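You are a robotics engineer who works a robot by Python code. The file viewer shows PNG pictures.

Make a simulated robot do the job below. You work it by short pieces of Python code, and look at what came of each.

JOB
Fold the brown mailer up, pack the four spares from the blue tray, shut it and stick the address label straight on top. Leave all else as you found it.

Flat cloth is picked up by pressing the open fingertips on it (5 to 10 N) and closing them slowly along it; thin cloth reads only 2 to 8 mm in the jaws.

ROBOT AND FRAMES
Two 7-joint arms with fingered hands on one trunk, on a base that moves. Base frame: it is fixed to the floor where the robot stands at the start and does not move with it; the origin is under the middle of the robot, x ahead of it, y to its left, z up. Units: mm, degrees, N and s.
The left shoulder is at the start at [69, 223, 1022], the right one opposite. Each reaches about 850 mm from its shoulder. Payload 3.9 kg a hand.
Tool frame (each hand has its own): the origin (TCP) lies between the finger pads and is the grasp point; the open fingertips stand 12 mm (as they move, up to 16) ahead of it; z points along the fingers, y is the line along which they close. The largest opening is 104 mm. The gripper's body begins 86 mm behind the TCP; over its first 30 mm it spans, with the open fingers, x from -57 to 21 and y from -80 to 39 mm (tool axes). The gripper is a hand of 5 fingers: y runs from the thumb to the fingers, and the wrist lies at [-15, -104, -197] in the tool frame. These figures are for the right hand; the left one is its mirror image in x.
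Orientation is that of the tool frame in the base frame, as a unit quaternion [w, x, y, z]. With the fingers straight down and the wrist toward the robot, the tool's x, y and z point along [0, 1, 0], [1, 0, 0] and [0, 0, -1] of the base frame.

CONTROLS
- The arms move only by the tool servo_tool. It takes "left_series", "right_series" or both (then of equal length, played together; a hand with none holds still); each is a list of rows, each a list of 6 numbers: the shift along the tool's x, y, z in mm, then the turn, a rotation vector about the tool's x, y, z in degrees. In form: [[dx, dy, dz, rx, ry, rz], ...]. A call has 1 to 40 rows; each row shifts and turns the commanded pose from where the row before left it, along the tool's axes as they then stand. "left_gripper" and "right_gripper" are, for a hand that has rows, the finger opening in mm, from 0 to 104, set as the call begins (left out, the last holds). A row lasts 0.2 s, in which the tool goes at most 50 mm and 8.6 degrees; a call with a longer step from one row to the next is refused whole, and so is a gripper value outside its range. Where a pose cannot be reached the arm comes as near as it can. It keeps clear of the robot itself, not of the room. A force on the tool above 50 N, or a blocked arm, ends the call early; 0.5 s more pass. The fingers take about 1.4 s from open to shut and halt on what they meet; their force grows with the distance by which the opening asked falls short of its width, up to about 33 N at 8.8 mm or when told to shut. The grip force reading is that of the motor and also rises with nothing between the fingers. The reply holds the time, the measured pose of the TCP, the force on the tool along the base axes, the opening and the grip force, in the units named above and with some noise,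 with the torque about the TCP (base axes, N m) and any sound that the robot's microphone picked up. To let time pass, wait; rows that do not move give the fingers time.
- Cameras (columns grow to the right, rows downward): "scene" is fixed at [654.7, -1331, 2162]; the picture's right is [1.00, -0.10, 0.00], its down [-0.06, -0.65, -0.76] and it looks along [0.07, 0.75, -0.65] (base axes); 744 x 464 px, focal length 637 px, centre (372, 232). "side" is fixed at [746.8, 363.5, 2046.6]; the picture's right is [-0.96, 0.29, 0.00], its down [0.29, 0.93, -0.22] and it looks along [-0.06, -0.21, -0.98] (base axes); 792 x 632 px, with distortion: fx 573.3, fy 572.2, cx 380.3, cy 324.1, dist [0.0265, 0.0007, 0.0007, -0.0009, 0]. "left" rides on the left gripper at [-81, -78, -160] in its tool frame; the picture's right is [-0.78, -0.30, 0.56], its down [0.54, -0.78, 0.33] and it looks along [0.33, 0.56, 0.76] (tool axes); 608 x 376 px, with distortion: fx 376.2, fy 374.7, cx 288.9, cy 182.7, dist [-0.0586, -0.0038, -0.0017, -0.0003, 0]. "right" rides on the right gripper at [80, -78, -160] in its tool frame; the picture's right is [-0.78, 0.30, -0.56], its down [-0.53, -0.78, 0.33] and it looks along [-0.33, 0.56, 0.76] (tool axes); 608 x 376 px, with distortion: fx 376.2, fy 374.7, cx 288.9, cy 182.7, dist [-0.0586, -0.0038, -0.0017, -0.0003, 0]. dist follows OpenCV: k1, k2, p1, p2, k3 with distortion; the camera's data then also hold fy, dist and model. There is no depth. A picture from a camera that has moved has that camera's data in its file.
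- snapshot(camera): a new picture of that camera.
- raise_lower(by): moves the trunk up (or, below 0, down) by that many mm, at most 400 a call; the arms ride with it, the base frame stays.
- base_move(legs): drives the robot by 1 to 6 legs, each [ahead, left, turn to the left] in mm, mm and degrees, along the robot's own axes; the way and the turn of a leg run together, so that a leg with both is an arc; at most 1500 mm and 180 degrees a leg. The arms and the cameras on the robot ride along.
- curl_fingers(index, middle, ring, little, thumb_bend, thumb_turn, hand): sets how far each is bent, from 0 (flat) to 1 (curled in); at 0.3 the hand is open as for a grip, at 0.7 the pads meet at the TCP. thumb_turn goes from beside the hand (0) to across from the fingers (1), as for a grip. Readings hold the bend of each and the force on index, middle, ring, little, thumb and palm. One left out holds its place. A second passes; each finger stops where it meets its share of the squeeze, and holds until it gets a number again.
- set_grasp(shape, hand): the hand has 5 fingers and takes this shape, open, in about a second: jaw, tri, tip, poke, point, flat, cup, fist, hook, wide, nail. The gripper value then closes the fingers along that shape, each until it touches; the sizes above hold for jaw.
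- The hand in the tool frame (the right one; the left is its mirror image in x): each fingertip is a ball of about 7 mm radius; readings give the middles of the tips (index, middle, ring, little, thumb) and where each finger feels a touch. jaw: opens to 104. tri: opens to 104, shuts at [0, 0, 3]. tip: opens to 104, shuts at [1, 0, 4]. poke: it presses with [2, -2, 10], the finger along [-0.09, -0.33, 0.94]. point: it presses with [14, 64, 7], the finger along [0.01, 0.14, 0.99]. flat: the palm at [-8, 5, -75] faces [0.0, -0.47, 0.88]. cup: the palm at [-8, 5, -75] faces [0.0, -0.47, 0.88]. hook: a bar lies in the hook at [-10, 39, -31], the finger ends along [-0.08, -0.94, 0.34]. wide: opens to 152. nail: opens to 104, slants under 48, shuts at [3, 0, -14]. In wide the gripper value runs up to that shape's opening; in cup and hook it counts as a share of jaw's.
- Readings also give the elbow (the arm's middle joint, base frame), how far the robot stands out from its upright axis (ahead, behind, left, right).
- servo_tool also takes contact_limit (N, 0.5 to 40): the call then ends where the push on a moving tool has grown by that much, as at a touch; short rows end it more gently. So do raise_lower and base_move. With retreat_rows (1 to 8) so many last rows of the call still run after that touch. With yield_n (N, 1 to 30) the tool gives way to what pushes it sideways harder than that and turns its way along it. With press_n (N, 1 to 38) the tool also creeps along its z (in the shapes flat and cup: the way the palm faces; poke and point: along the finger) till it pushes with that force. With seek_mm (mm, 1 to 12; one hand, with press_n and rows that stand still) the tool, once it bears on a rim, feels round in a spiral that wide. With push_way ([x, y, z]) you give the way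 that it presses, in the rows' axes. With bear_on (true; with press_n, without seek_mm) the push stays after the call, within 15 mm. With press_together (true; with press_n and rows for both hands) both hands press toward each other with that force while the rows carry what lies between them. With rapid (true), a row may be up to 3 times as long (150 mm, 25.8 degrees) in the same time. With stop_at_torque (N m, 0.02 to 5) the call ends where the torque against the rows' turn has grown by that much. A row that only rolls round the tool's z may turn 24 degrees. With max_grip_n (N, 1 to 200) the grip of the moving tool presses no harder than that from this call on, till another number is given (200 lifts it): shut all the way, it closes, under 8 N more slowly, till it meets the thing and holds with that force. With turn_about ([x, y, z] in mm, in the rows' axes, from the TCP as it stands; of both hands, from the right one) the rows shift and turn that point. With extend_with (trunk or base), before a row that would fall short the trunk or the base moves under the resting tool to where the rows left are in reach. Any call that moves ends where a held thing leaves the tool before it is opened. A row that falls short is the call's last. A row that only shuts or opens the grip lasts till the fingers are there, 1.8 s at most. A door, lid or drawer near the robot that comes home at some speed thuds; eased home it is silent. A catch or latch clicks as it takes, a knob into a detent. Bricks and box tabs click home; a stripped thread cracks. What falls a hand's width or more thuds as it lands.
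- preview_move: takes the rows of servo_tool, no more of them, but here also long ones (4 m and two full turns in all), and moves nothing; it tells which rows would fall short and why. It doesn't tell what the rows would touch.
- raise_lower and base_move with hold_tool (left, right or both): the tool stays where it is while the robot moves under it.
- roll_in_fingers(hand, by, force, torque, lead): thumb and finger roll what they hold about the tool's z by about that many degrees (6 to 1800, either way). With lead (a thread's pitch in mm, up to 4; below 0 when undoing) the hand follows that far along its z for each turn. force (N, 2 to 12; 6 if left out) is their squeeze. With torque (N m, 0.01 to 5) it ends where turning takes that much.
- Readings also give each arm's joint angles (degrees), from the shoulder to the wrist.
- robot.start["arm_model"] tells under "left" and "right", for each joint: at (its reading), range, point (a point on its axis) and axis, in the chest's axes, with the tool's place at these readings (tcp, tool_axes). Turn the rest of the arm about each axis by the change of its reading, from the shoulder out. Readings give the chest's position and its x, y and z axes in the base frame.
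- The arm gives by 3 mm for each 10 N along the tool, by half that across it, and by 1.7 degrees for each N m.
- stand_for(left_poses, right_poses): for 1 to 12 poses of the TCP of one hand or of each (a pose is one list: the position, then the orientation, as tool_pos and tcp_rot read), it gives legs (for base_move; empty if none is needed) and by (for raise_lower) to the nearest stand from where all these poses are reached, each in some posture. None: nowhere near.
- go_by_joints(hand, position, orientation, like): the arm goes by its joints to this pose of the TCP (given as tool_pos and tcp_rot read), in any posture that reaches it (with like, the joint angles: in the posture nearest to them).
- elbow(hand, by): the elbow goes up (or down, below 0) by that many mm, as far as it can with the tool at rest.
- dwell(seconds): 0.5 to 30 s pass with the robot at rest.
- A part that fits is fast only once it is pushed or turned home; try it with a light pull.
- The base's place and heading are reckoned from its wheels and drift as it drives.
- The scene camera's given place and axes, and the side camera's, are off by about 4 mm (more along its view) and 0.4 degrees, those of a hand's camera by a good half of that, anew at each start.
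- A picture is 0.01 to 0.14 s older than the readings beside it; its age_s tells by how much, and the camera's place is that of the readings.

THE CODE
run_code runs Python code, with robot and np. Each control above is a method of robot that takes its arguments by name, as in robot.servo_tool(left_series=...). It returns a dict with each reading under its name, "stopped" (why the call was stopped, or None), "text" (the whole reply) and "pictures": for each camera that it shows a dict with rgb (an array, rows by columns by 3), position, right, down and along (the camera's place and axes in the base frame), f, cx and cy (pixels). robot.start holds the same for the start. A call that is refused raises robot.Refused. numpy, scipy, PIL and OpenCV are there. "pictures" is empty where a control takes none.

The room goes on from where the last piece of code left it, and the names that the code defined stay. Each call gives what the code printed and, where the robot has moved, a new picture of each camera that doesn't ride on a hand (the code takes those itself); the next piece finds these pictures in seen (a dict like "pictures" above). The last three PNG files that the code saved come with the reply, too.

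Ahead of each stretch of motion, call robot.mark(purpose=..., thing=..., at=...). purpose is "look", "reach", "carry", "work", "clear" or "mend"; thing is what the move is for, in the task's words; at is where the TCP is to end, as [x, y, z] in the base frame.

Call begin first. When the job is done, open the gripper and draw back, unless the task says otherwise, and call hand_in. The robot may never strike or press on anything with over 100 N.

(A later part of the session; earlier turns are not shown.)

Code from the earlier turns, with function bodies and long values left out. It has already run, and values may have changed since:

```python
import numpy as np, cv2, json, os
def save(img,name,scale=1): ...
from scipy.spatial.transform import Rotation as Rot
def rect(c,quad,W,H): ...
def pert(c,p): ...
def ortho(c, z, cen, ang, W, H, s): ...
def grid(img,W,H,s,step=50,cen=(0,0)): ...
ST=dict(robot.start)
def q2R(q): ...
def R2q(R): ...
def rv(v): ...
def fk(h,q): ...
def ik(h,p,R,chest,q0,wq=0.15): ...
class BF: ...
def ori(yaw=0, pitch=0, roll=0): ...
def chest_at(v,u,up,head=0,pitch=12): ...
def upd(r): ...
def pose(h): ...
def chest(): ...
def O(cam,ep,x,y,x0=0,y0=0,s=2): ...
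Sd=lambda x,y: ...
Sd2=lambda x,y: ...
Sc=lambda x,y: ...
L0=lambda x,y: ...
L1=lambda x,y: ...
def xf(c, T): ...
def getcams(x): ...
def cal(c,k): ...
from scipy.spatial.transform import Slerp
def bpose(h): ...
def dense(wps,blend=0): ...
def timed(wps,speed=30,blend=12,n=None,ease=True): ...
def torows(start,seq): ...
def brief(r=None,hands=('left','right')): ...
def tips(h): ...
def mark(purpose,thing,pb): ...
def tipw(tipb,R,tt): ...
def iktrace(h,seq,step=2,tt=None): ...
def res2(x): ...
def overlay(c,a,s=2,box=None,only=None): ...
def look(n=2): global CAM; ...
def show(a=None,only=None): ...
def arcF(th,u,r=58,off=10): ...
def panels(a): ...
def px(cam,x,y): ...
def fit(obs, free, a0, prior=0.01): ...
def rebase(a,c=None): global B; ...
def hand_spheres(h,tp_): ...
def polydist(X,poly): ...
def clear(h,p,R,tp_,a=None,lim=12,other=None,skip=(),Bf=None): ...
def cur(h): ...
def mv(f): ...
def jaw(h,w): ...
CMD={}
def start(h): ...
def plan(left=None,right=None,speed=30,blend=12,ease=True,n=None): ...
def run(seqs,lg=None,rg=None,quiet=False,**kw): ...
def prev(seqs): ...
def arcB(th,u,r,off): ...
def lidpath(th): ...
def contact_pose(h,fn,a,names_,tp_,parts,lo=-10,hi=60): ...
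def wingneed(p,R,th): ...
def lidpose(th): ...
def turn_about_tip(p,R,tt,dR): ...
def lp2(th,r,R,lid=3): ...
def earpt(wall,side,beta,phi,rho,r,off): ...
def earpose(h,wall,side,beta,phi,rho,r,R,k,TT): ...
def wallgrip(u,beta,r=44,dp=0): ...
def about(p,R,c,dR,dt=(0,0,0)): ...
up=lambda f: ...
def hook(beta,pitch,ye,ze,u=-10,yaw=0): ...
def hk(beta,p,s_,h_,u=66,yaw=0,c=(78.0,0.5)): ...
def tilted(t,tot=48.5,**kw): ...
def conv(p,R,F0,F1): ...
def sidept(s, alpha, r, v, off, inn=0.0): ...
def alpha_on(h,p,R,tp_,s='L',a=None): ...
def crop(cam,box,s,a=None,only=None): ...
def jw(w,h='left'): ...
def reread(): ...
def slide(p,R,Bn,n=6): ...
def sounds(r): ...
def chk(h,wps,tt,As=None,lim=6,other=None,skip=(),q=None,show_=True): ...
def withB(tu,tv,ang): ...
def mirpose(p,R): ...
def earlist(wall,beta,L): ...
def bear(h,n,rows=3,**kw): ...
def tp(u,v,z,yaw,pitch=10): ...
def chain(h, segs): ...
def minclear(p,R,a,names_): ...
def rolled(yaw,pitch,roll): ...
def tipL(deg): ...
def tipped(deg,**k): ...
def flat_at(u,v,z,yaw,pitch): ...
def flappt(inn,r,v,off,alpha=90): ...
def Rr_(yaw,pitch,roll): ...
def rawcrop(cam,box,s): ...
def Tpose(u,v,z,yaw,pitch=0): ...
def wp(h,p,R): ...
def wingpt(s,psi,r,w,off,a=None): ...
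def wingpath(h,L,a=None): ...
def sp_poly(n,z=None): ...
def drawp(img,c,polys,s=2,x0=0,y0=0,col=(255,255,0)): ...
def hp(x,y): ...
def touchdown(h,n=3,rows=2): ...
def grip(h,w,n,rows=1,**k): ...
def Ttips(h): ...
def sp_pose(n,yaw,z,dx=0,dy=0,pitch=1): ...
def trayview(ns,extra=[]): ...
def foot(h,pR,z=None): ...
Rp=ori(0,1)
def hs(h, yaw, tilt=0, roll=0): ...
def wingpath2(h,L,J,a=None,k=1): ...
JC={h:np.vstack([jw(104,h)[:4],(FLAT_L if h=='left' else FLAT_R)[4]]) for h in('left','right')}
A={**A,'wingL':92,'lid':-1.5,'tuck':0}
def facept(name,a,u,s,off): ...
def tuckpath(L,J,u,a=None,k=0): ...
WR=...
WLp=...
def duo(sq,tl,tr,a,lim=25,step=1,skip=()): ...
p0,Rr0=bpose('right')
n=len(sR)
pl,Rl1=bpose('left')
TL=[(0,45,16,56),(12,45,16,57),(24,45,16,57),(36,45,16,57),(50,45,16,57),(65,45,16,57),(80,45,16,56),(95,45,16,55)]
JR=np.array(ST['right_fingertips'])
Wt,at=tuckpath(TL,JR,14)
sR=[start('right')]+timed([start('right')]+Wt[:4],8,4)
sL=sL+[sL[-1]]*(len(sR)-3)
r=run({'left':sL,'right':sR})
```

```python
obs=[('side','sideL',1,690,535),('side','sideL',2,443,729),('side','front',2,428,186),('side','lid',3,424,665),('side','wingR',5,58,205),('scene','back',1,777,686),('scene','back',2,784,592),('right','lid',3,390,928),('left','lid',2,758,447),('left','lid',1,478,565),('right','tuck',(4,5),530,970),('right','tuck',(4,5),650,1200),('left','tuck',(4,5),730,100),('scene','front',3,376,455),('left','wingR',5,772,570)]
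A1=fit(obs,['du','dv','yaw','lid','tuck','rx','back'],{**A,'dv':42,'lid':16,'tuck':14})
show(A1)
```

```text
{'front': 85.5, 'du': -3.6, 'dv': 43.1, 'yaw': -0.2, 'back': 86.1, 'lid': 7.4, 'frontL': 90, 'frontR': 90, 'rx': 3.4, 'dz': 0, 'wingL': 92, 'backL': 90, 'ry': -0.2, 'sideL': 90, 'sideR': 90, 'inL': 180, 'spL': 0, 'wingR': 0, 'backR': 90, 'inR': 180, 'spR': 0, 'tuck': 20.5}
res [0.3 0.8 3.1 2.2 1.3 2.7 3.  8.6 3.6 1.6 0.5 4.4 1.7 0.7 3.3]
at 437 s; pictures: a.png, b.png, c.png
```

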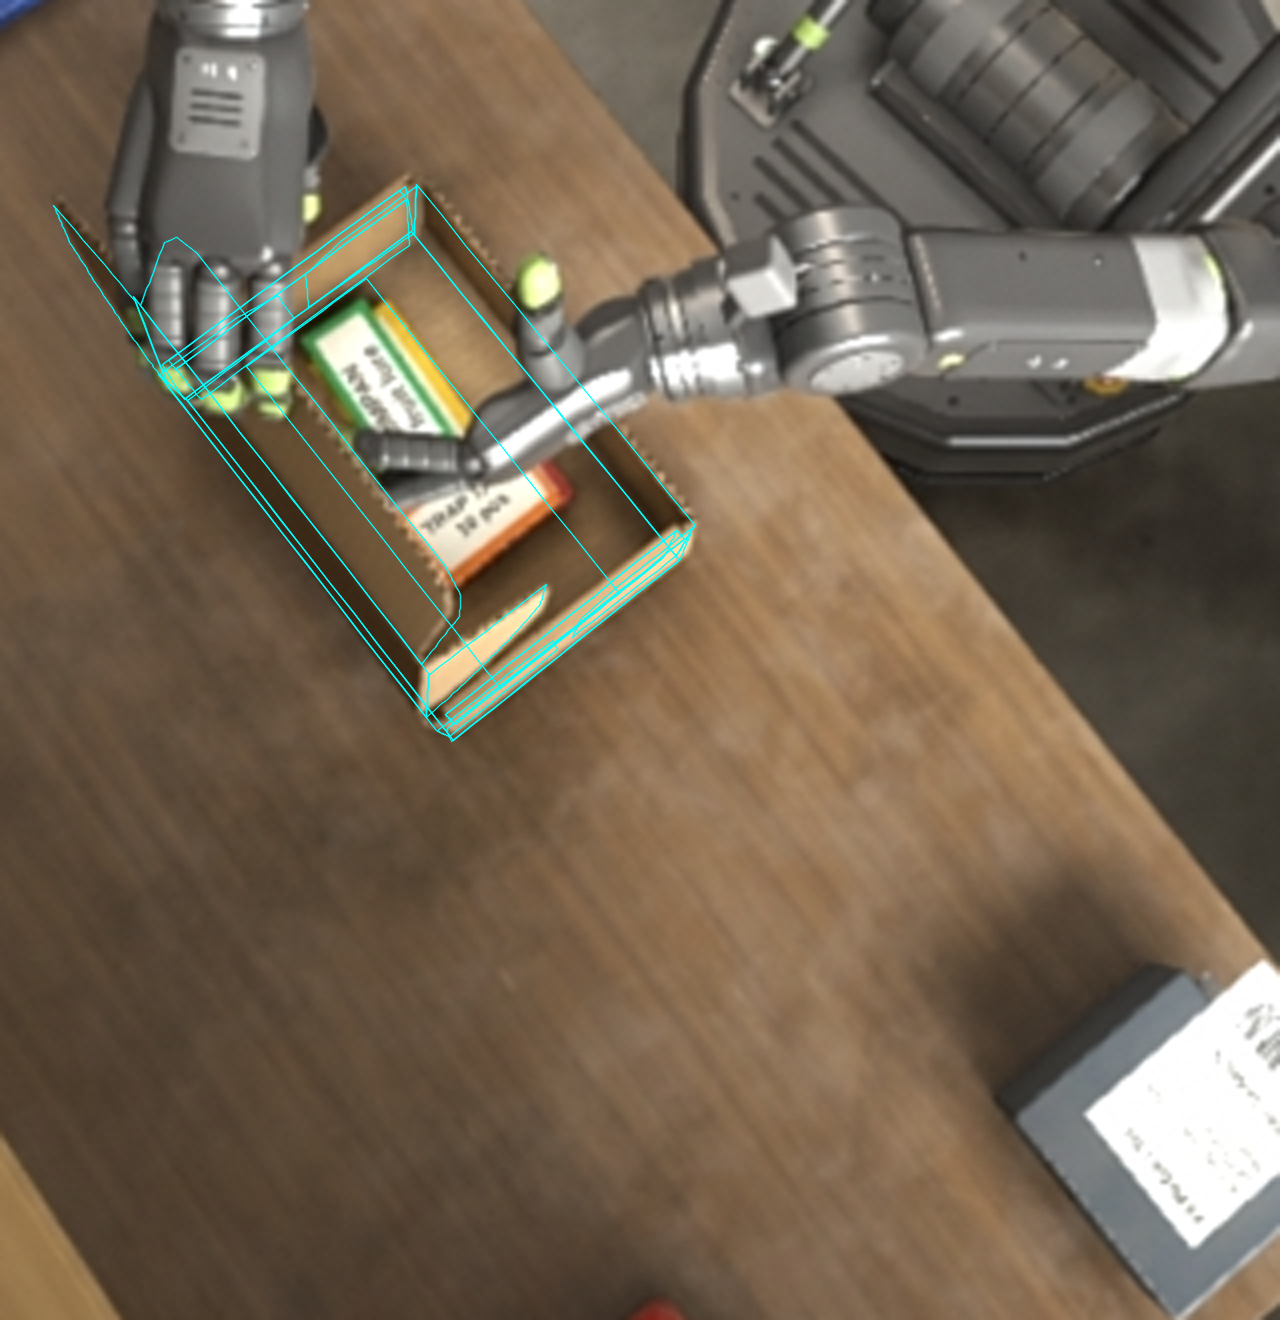

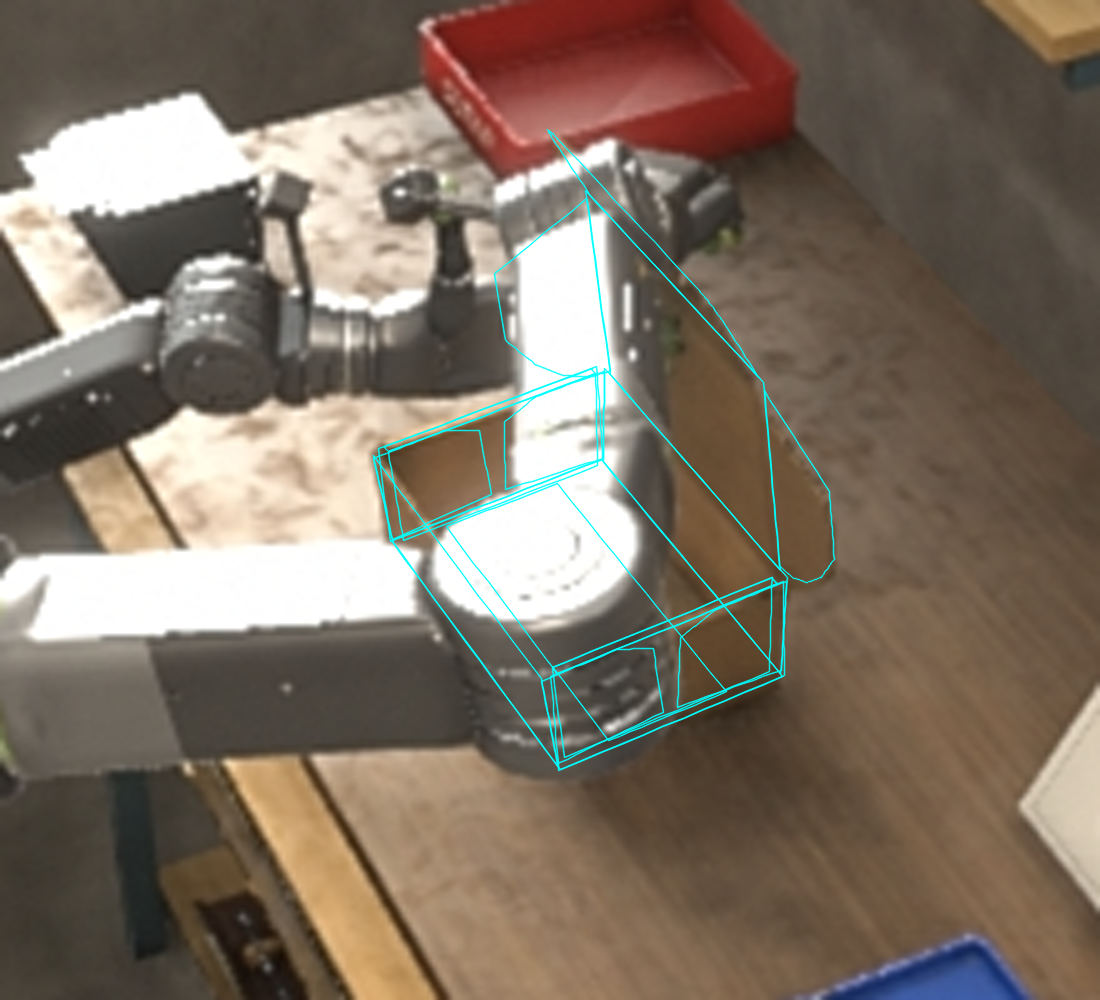

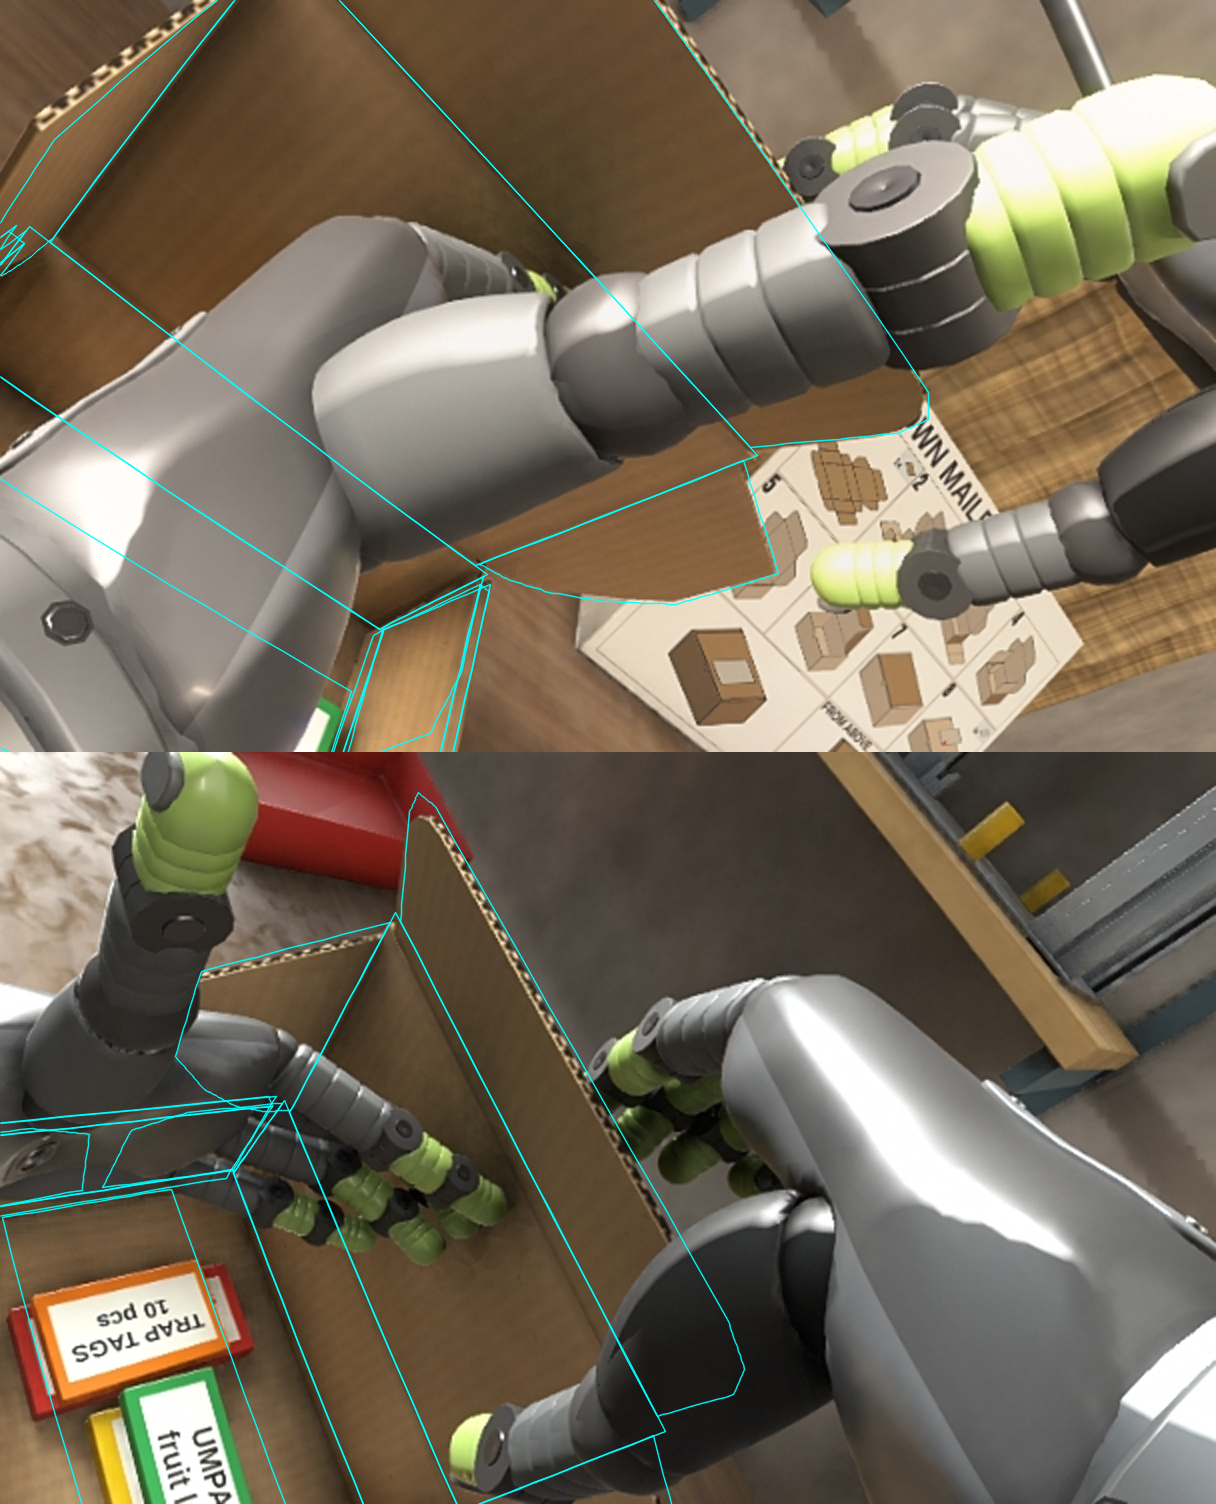

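```python
C0=np.array([11.,101,224]); Rt=ori(45,16); JRi=JR[0]
def tk(beta,s,C=None,off=8.5):
    C=C0 if C is None else C; b=np.radians(beta)
    return tipw(C+s*np.array([0,-np.sin(b),np.cos(b)])+off*np.array([0,np.cos(b),np.sin(b)]),Rt,JRi)
W=[tk(36,53),tk(48,50),tk(62,48)]
print(start('right')[0],[w[0] for w in W])
chk('right',W,JR,None,lim=35,other=cur('left'))
mark('work','brown mailer',W[-1][0])
r=run(plan(right=W,speed=7,blend=4)); sounds(r); brief(None,['left']); print(tips('left'),tips('right'),sep='\n')
look(1); show({**A1,'rx':0,'lid':13,'tuck':50})
```

```text
[ 49.6  52.4 271.2] [array([ 47.6,  48.8, 263.8]), array([ 47.6,  41.6, 255.7]), array([ 47.6,  34.7, 245.9])]
0 [ 48  49 264] q [ 93  43 -85 103  70 -47  28] err 0 0 elb [ 433 -193  392] {}
1 [ 48  42 256] q [ 87  43 -78 104  67 -51  28] err 0 0 elb [ 433 -194  365] {'index_tip/hand': 35}
2 [ 48  35 246] q [ 82  43 -74 106  64 -53  28] err 0 0 elb [ 434 -196  347] {'index_tip/hand': 28, 'middle_tip/hand': 30, 'ring_tip/hand': 34}
right off aim by [-0.9  3.   0.6]
  # left_touch: [[-15.6, 68.5, 5.5], -, -, -, -]
  # right_touch: [[8.4, 46.2, 7.4], -, -, -, -]
  # right joints allow a turn about the tool's z of: [150.0, -10.0]
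  # stops so far: 1, the hardest at 52 N
right p [ 46.7  37.7 246.5] F [-0.2  4.   2.6] w 81.9 ff [5.1, 0.1, 0.0, 0.0, 0.1, 0.0] q [ 102.   45. -100.  107.   67.  -38.   38.]
left p [ 33.2  39.7 210.2] F [-0.  -5.  -4.4] w 156.0 ff [5.2, 0.0, 0.0, 0.1, 0.1, 0.0] q [ 23.   7. -32. 105.  10. -35. 101.]
[[  5.9  97.7 215.2]
 [ 13.9  90.6 193.9]
 [  6.7  89.  176.5]
 [ -9.   75.6 161.7]
 [-26.3 -29.5 325.8]]
[[  8.1  67.7 257. ]
 [ 21.8  78.5 256.2]
 [ 32.5  89.  260.6]
 [ 47.5  96.3 273.3]
 [ 77.4   6.1 230.2]]
at 439 s; pictures: scene, side, a.png, b.png, c.png
```

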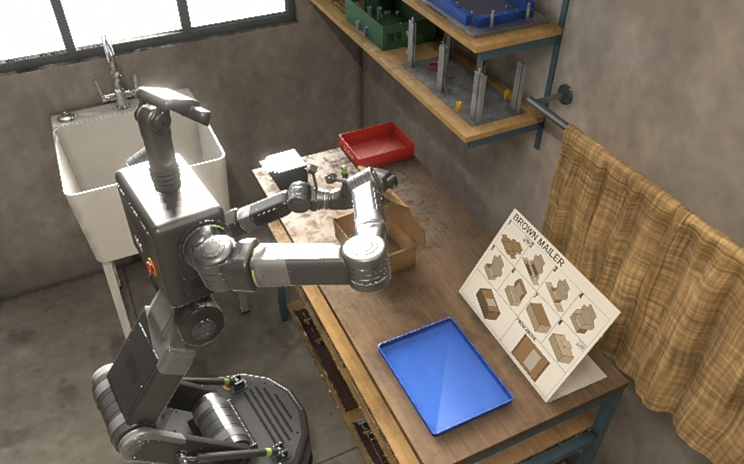

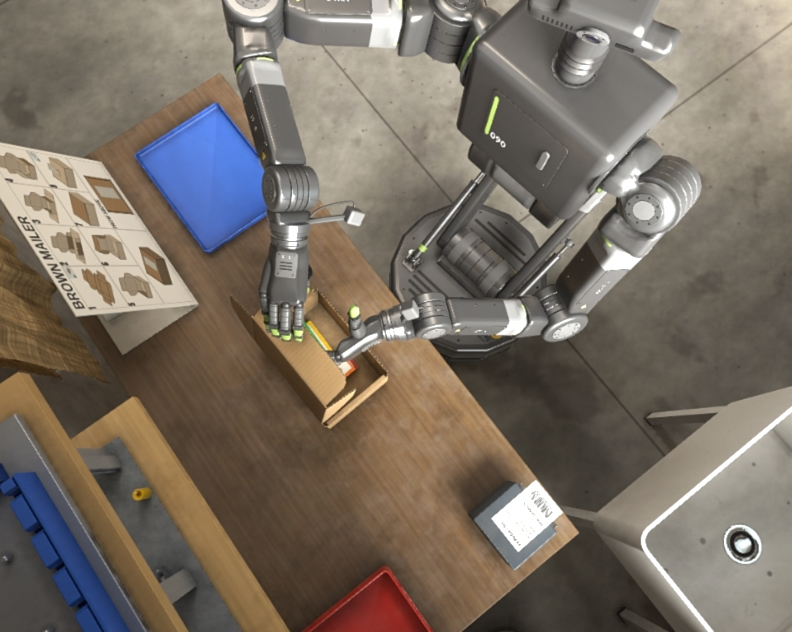

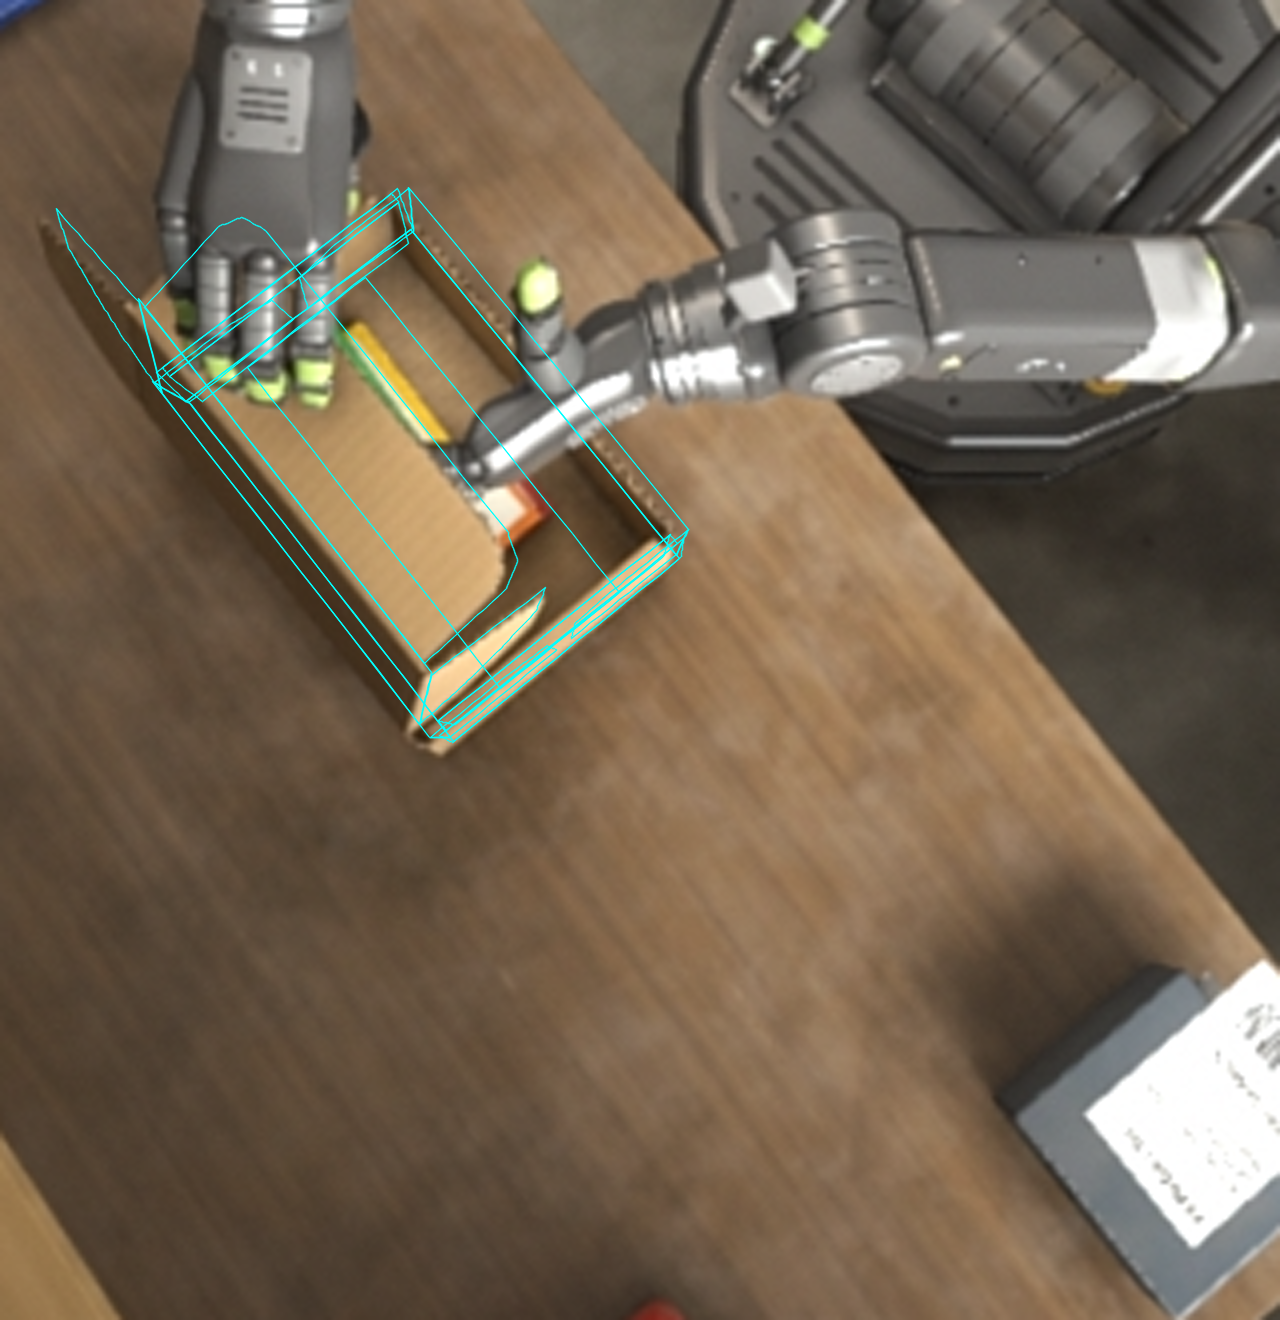

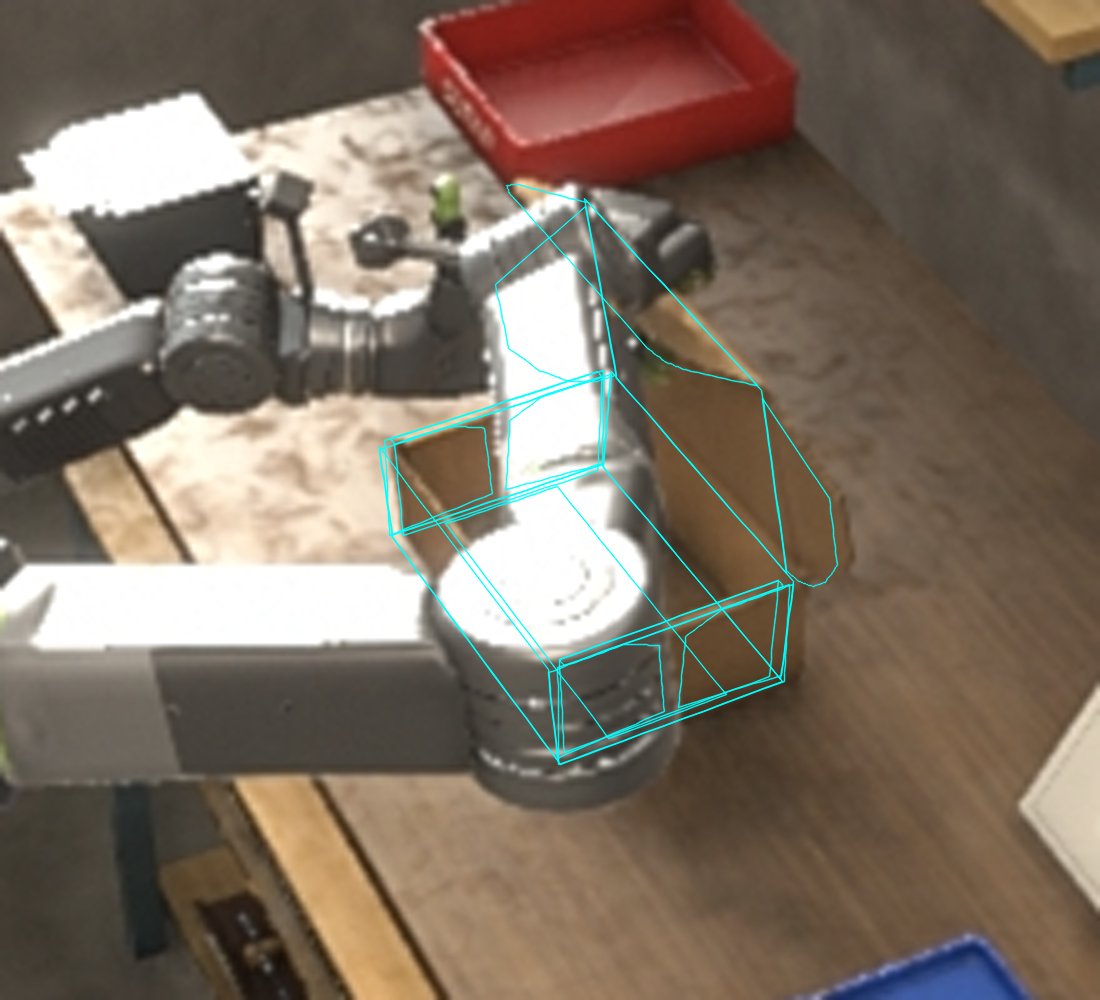

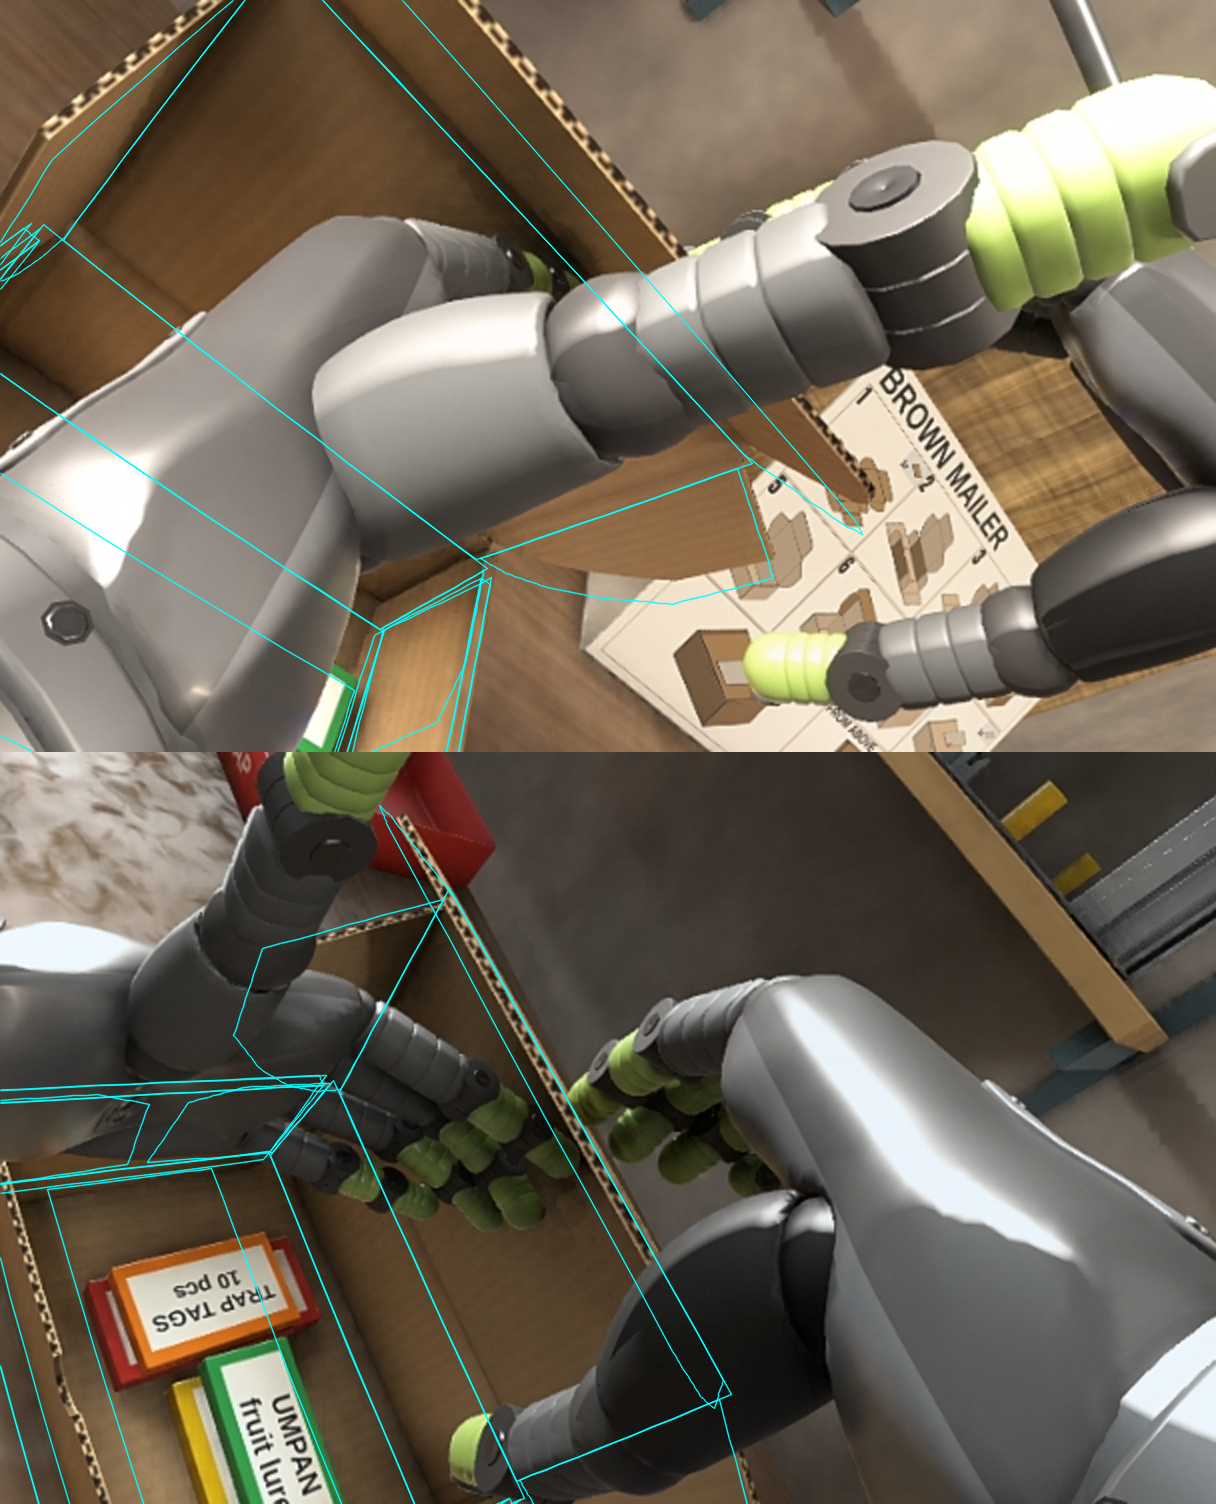

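```python
obs=[('side','sideL',1,669,562),('side','sideL',2,432,750),('side','lid',3,426,677),('side','lid',2,133,306),('side','wingR',5,42,222),('scene','back',1,800,676),('scene','back',2,805,575),('left','lid',2,757,443),('left','lid',1,482,538),('right','tuck',(4,5),530,1040),('right','tuck',(4,5),640,1240),('left','tuck',(4,5),560,108),('left','tuck',(4,5),840,450),('scene','front',3,396,449),('left','wingR',5,768,558),('side','tuck',(4,5),410,428)]
A1=fit(obs,['du','dv','yaw','lid','tuck','rx'],{**A,'dv':55,'lid':14,'tuck':45,'back':85.5})
show(A1); print(facept('lid',A1,10,149,0),facept('lid',A1,10,0,0))
```

```text
{'front': 85.5, 'du': -6.4, 'dv': 56.9, 'yaw': 0.1, 'back': 85.5, 'lid': 11.6, 'frontL': 90, 'frontR': 90, 'rx': 4.0, 'dz': 0, 'wingL': 92, 'backL': 90, 'ry': -0.2, 'sideL': 90, 'sideR': 90, 'inL': 180, 'spL': 0, 'wingR': 0, 'backR': 90, 'inR': 180, 'spR': 0, 'tuck': 46.4}
res [2.5 0.5 1.4 0.5 1.4 2.9 1.8 0.7 1.1 3.7 4.7 3.5 1.8 1.4 4.7 0.1]
[  2.7 105.2 229.1] [  3.2 133.9  82.9]
at 439 s; pictures: a.png, b.png, c.png
```

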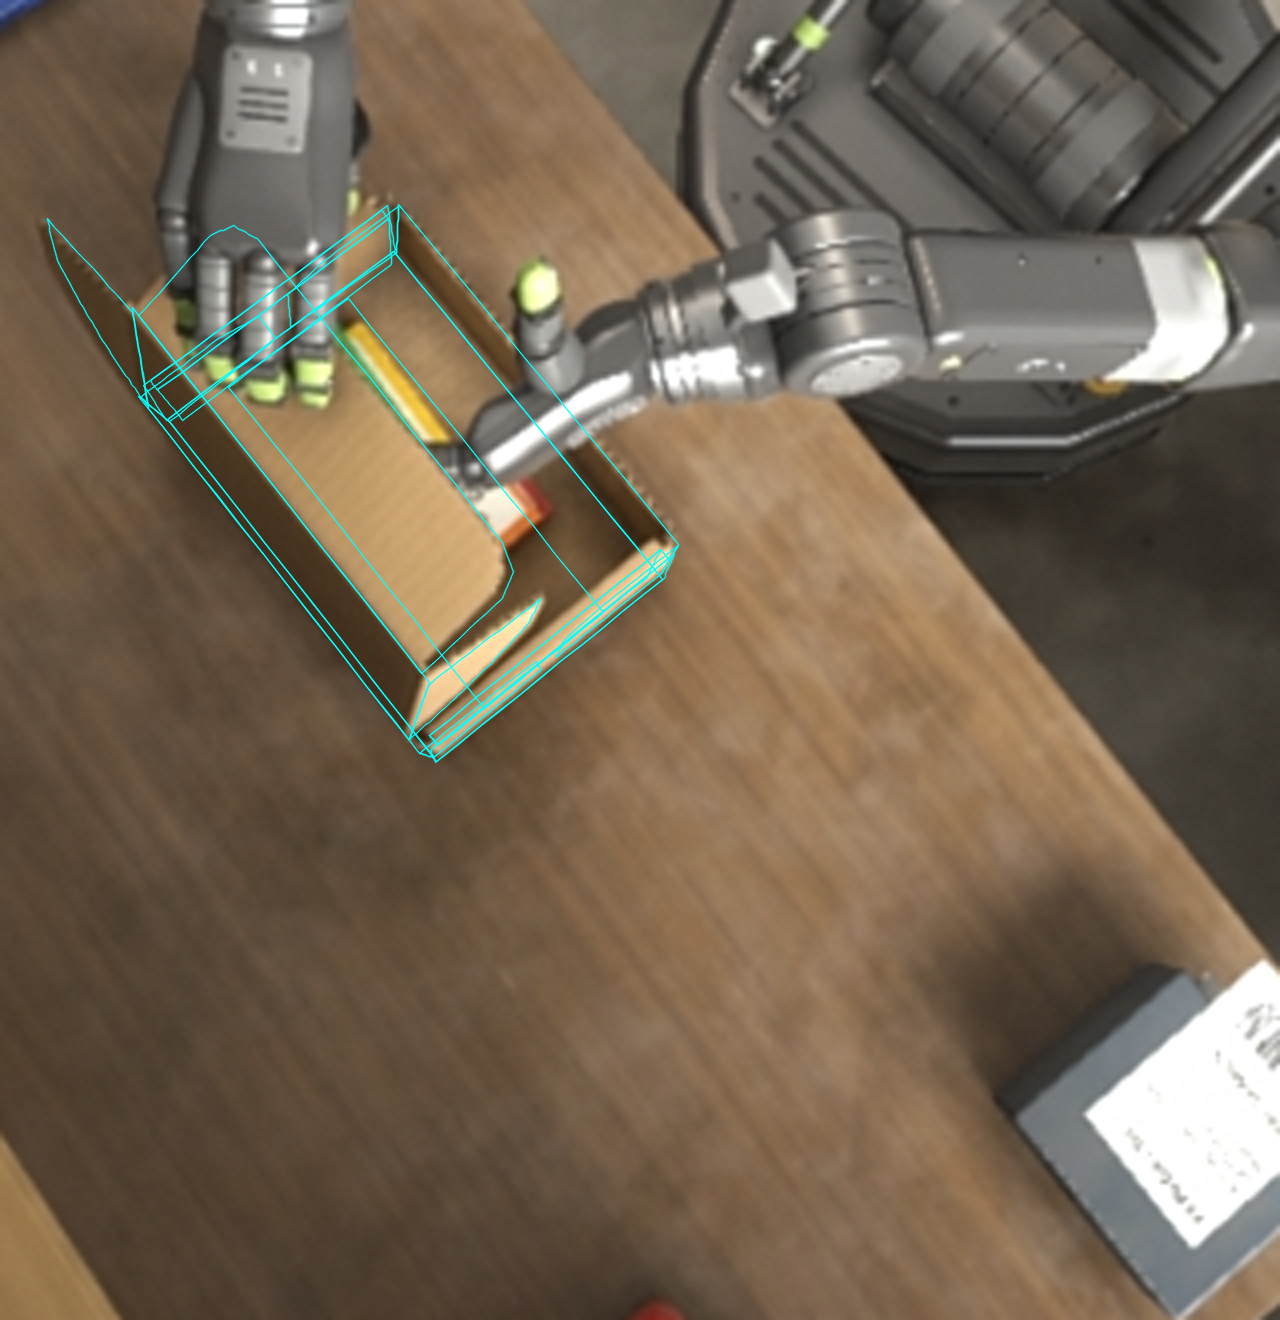

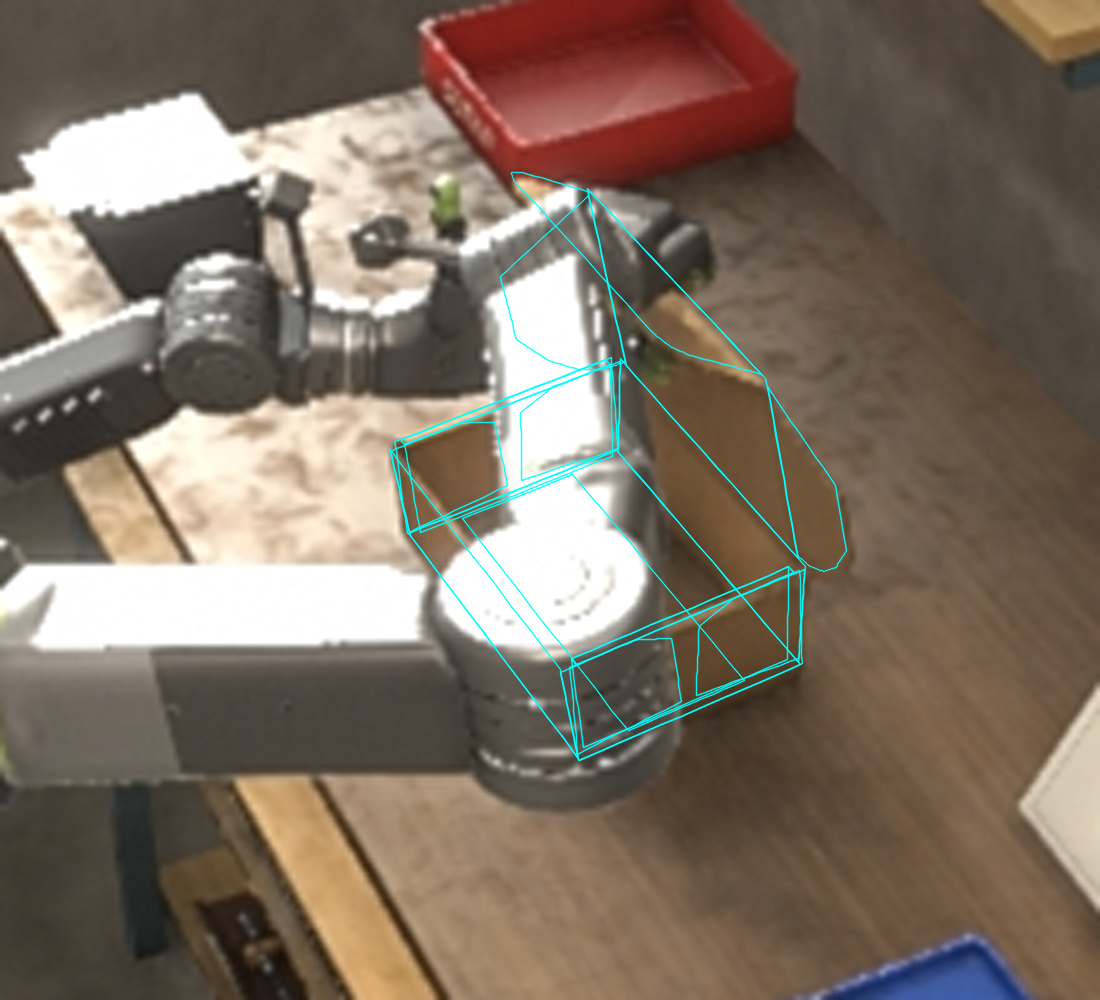

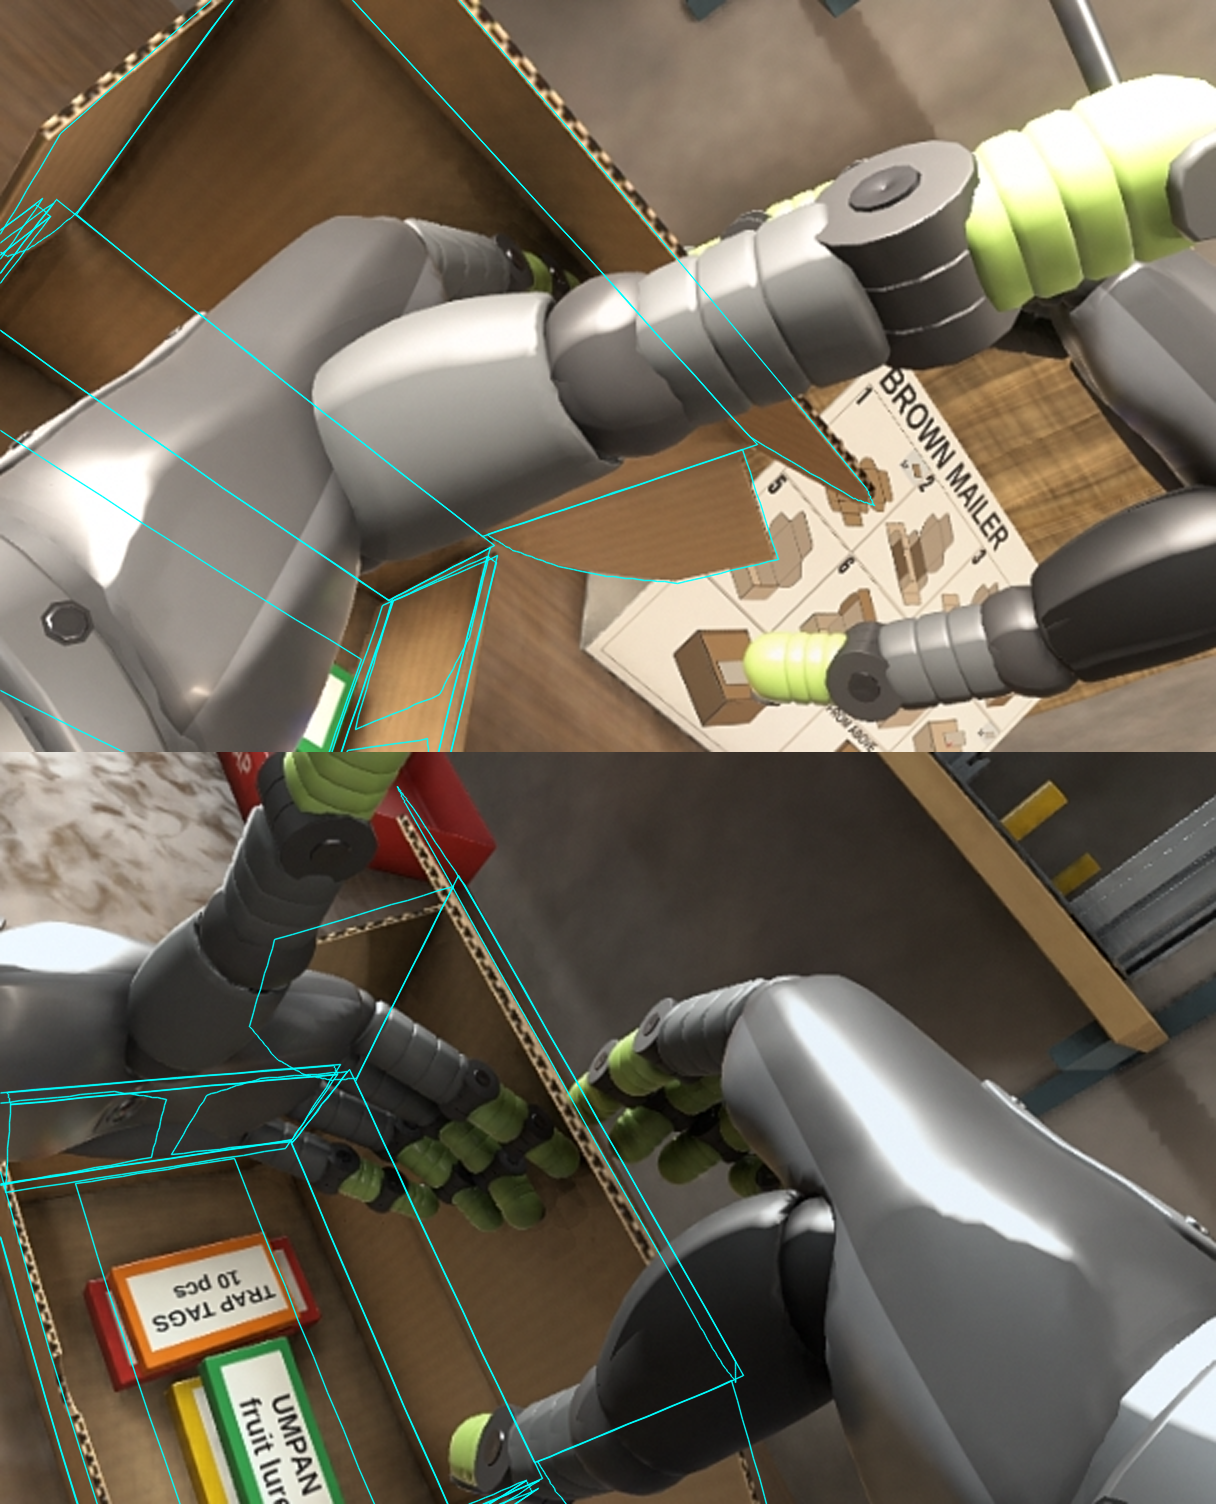

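```python
C0=np.array([8.,104,223])
pl,Rl1=start('left')
WRt=[tk(68,48),tk(79,48),tk(88,48),tk(97,48),tk(107,48)]
WLt=[(pl,Rl1),(pl+[0,-1,-3],Rl1),(pl+[-2,-14,-14],Rl1),(pl+[-6,-42,-24],Rl1),(pl+[-14,-75,-26],Rl1)]
def lin(a,b,n):
    S=Slerp([0,1],Rot.from_matrix([a[1],b[1]])); return [(a[0]+(b[0]-a[0])*t,S(t).as_matrix()) for t in np.arange(1,n+1)/n]
def pair(WL_,WR_,ns):
    sl,sr=[],[]; a,b=start('left'),start('right')
    for wl,wr,n in zip(WL_,WR_,ns):
        sl+=lin(a,wl,n); sr+=lin(b,wr,n); a,b=wl,wr
    return {'left':sl,'right':sr}
sq=pair(WLt,WRt,[1,2,2,2,2])
A2={**A1,'rx':0,'lid':16.5}
duo(sq,JC['left'],JR,{**A2,'tuck':80},lim=22,skip=('tuck','lid'))
mark('work','brown mailer',WRt[-1][0])
r=run(sq); sounds(r); print(tips('left'),tips('right'),sep='\n')
look(1); show({**A2,'tuck':95})
```

```text
0 [ 35  39 212] {} | [ 45  35 241] {}
1 [ 35  39 211] {'index/hand': 21} | [ 45  33 237] {}
2 [ 35  38 209] {'index/hand': 20, 'index_tip/hand': 21} | [ 45  31 232] {}
3 [ 34  32 204] {'index/hand': 20, 'index_tip/hand': 20} | [ 45  29 229] {}
4 [ 33  25 198] {'index/hand': 20, 'index_tip/hand': 21} | [ 45  28 225] {}
5 [ 31  11 193] {'index_tip/hand': 20, 'index/hand': 21} | [ 45  28 221] {}
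6 [ 29  -3 188] {} | [ 45  27 217] {}
7 [ 25 -19 187] {} | [ 45  28 213] {}
8 [ 21 -36 186] {} | [ 45  28 209] {}
right off aim by [-1.4 -1.3  2.7]
  # right_touch: [[7.9, 44.3, 8.1], -, -, -, -]
  # left joints allow a turn about the tool's z of: [320.0, -110.0]
  # right joints allow a turn about the tool's z of: [150.0, -10.0]
  # stops so far: 1, the hardest at 52 N
left p [ 22.3 -33.6 185.8] F [-0.1  0.5  0.2] w 151.0 ff [0.1, 0.1, 0.1, 0.0, 0.0, 0.1] q [ 10.  11. -32. 117.   5. -34. 102.]
right p [ 43.2  26.4 211.7] F [-0.7  0.4  2.5] w 81.7 ff [2.6, 0.1, 0.1, 0.1, 0.0, 0.0] q [  97.   45. -100.  109.   59.  -37.   42.]
[[  -2.3   21.6  198.1]
 [   3.1   17.5  170. ]
 [  -4.1   16.   152.6]
 [ -19.9    2.8  137.7]
 [ -37.1 -103.8  300.9]]
[[  6.2  55.2 222.4]
 [ 17.9  67.  221.5]
 [ 28.5  77.6 226. ]
 [ 43.5  84.8 238.7]
 [ 74.1  -4.9 195.3]]
at 442 s; pictures: scene, side, a.png, b.png, c.png
```

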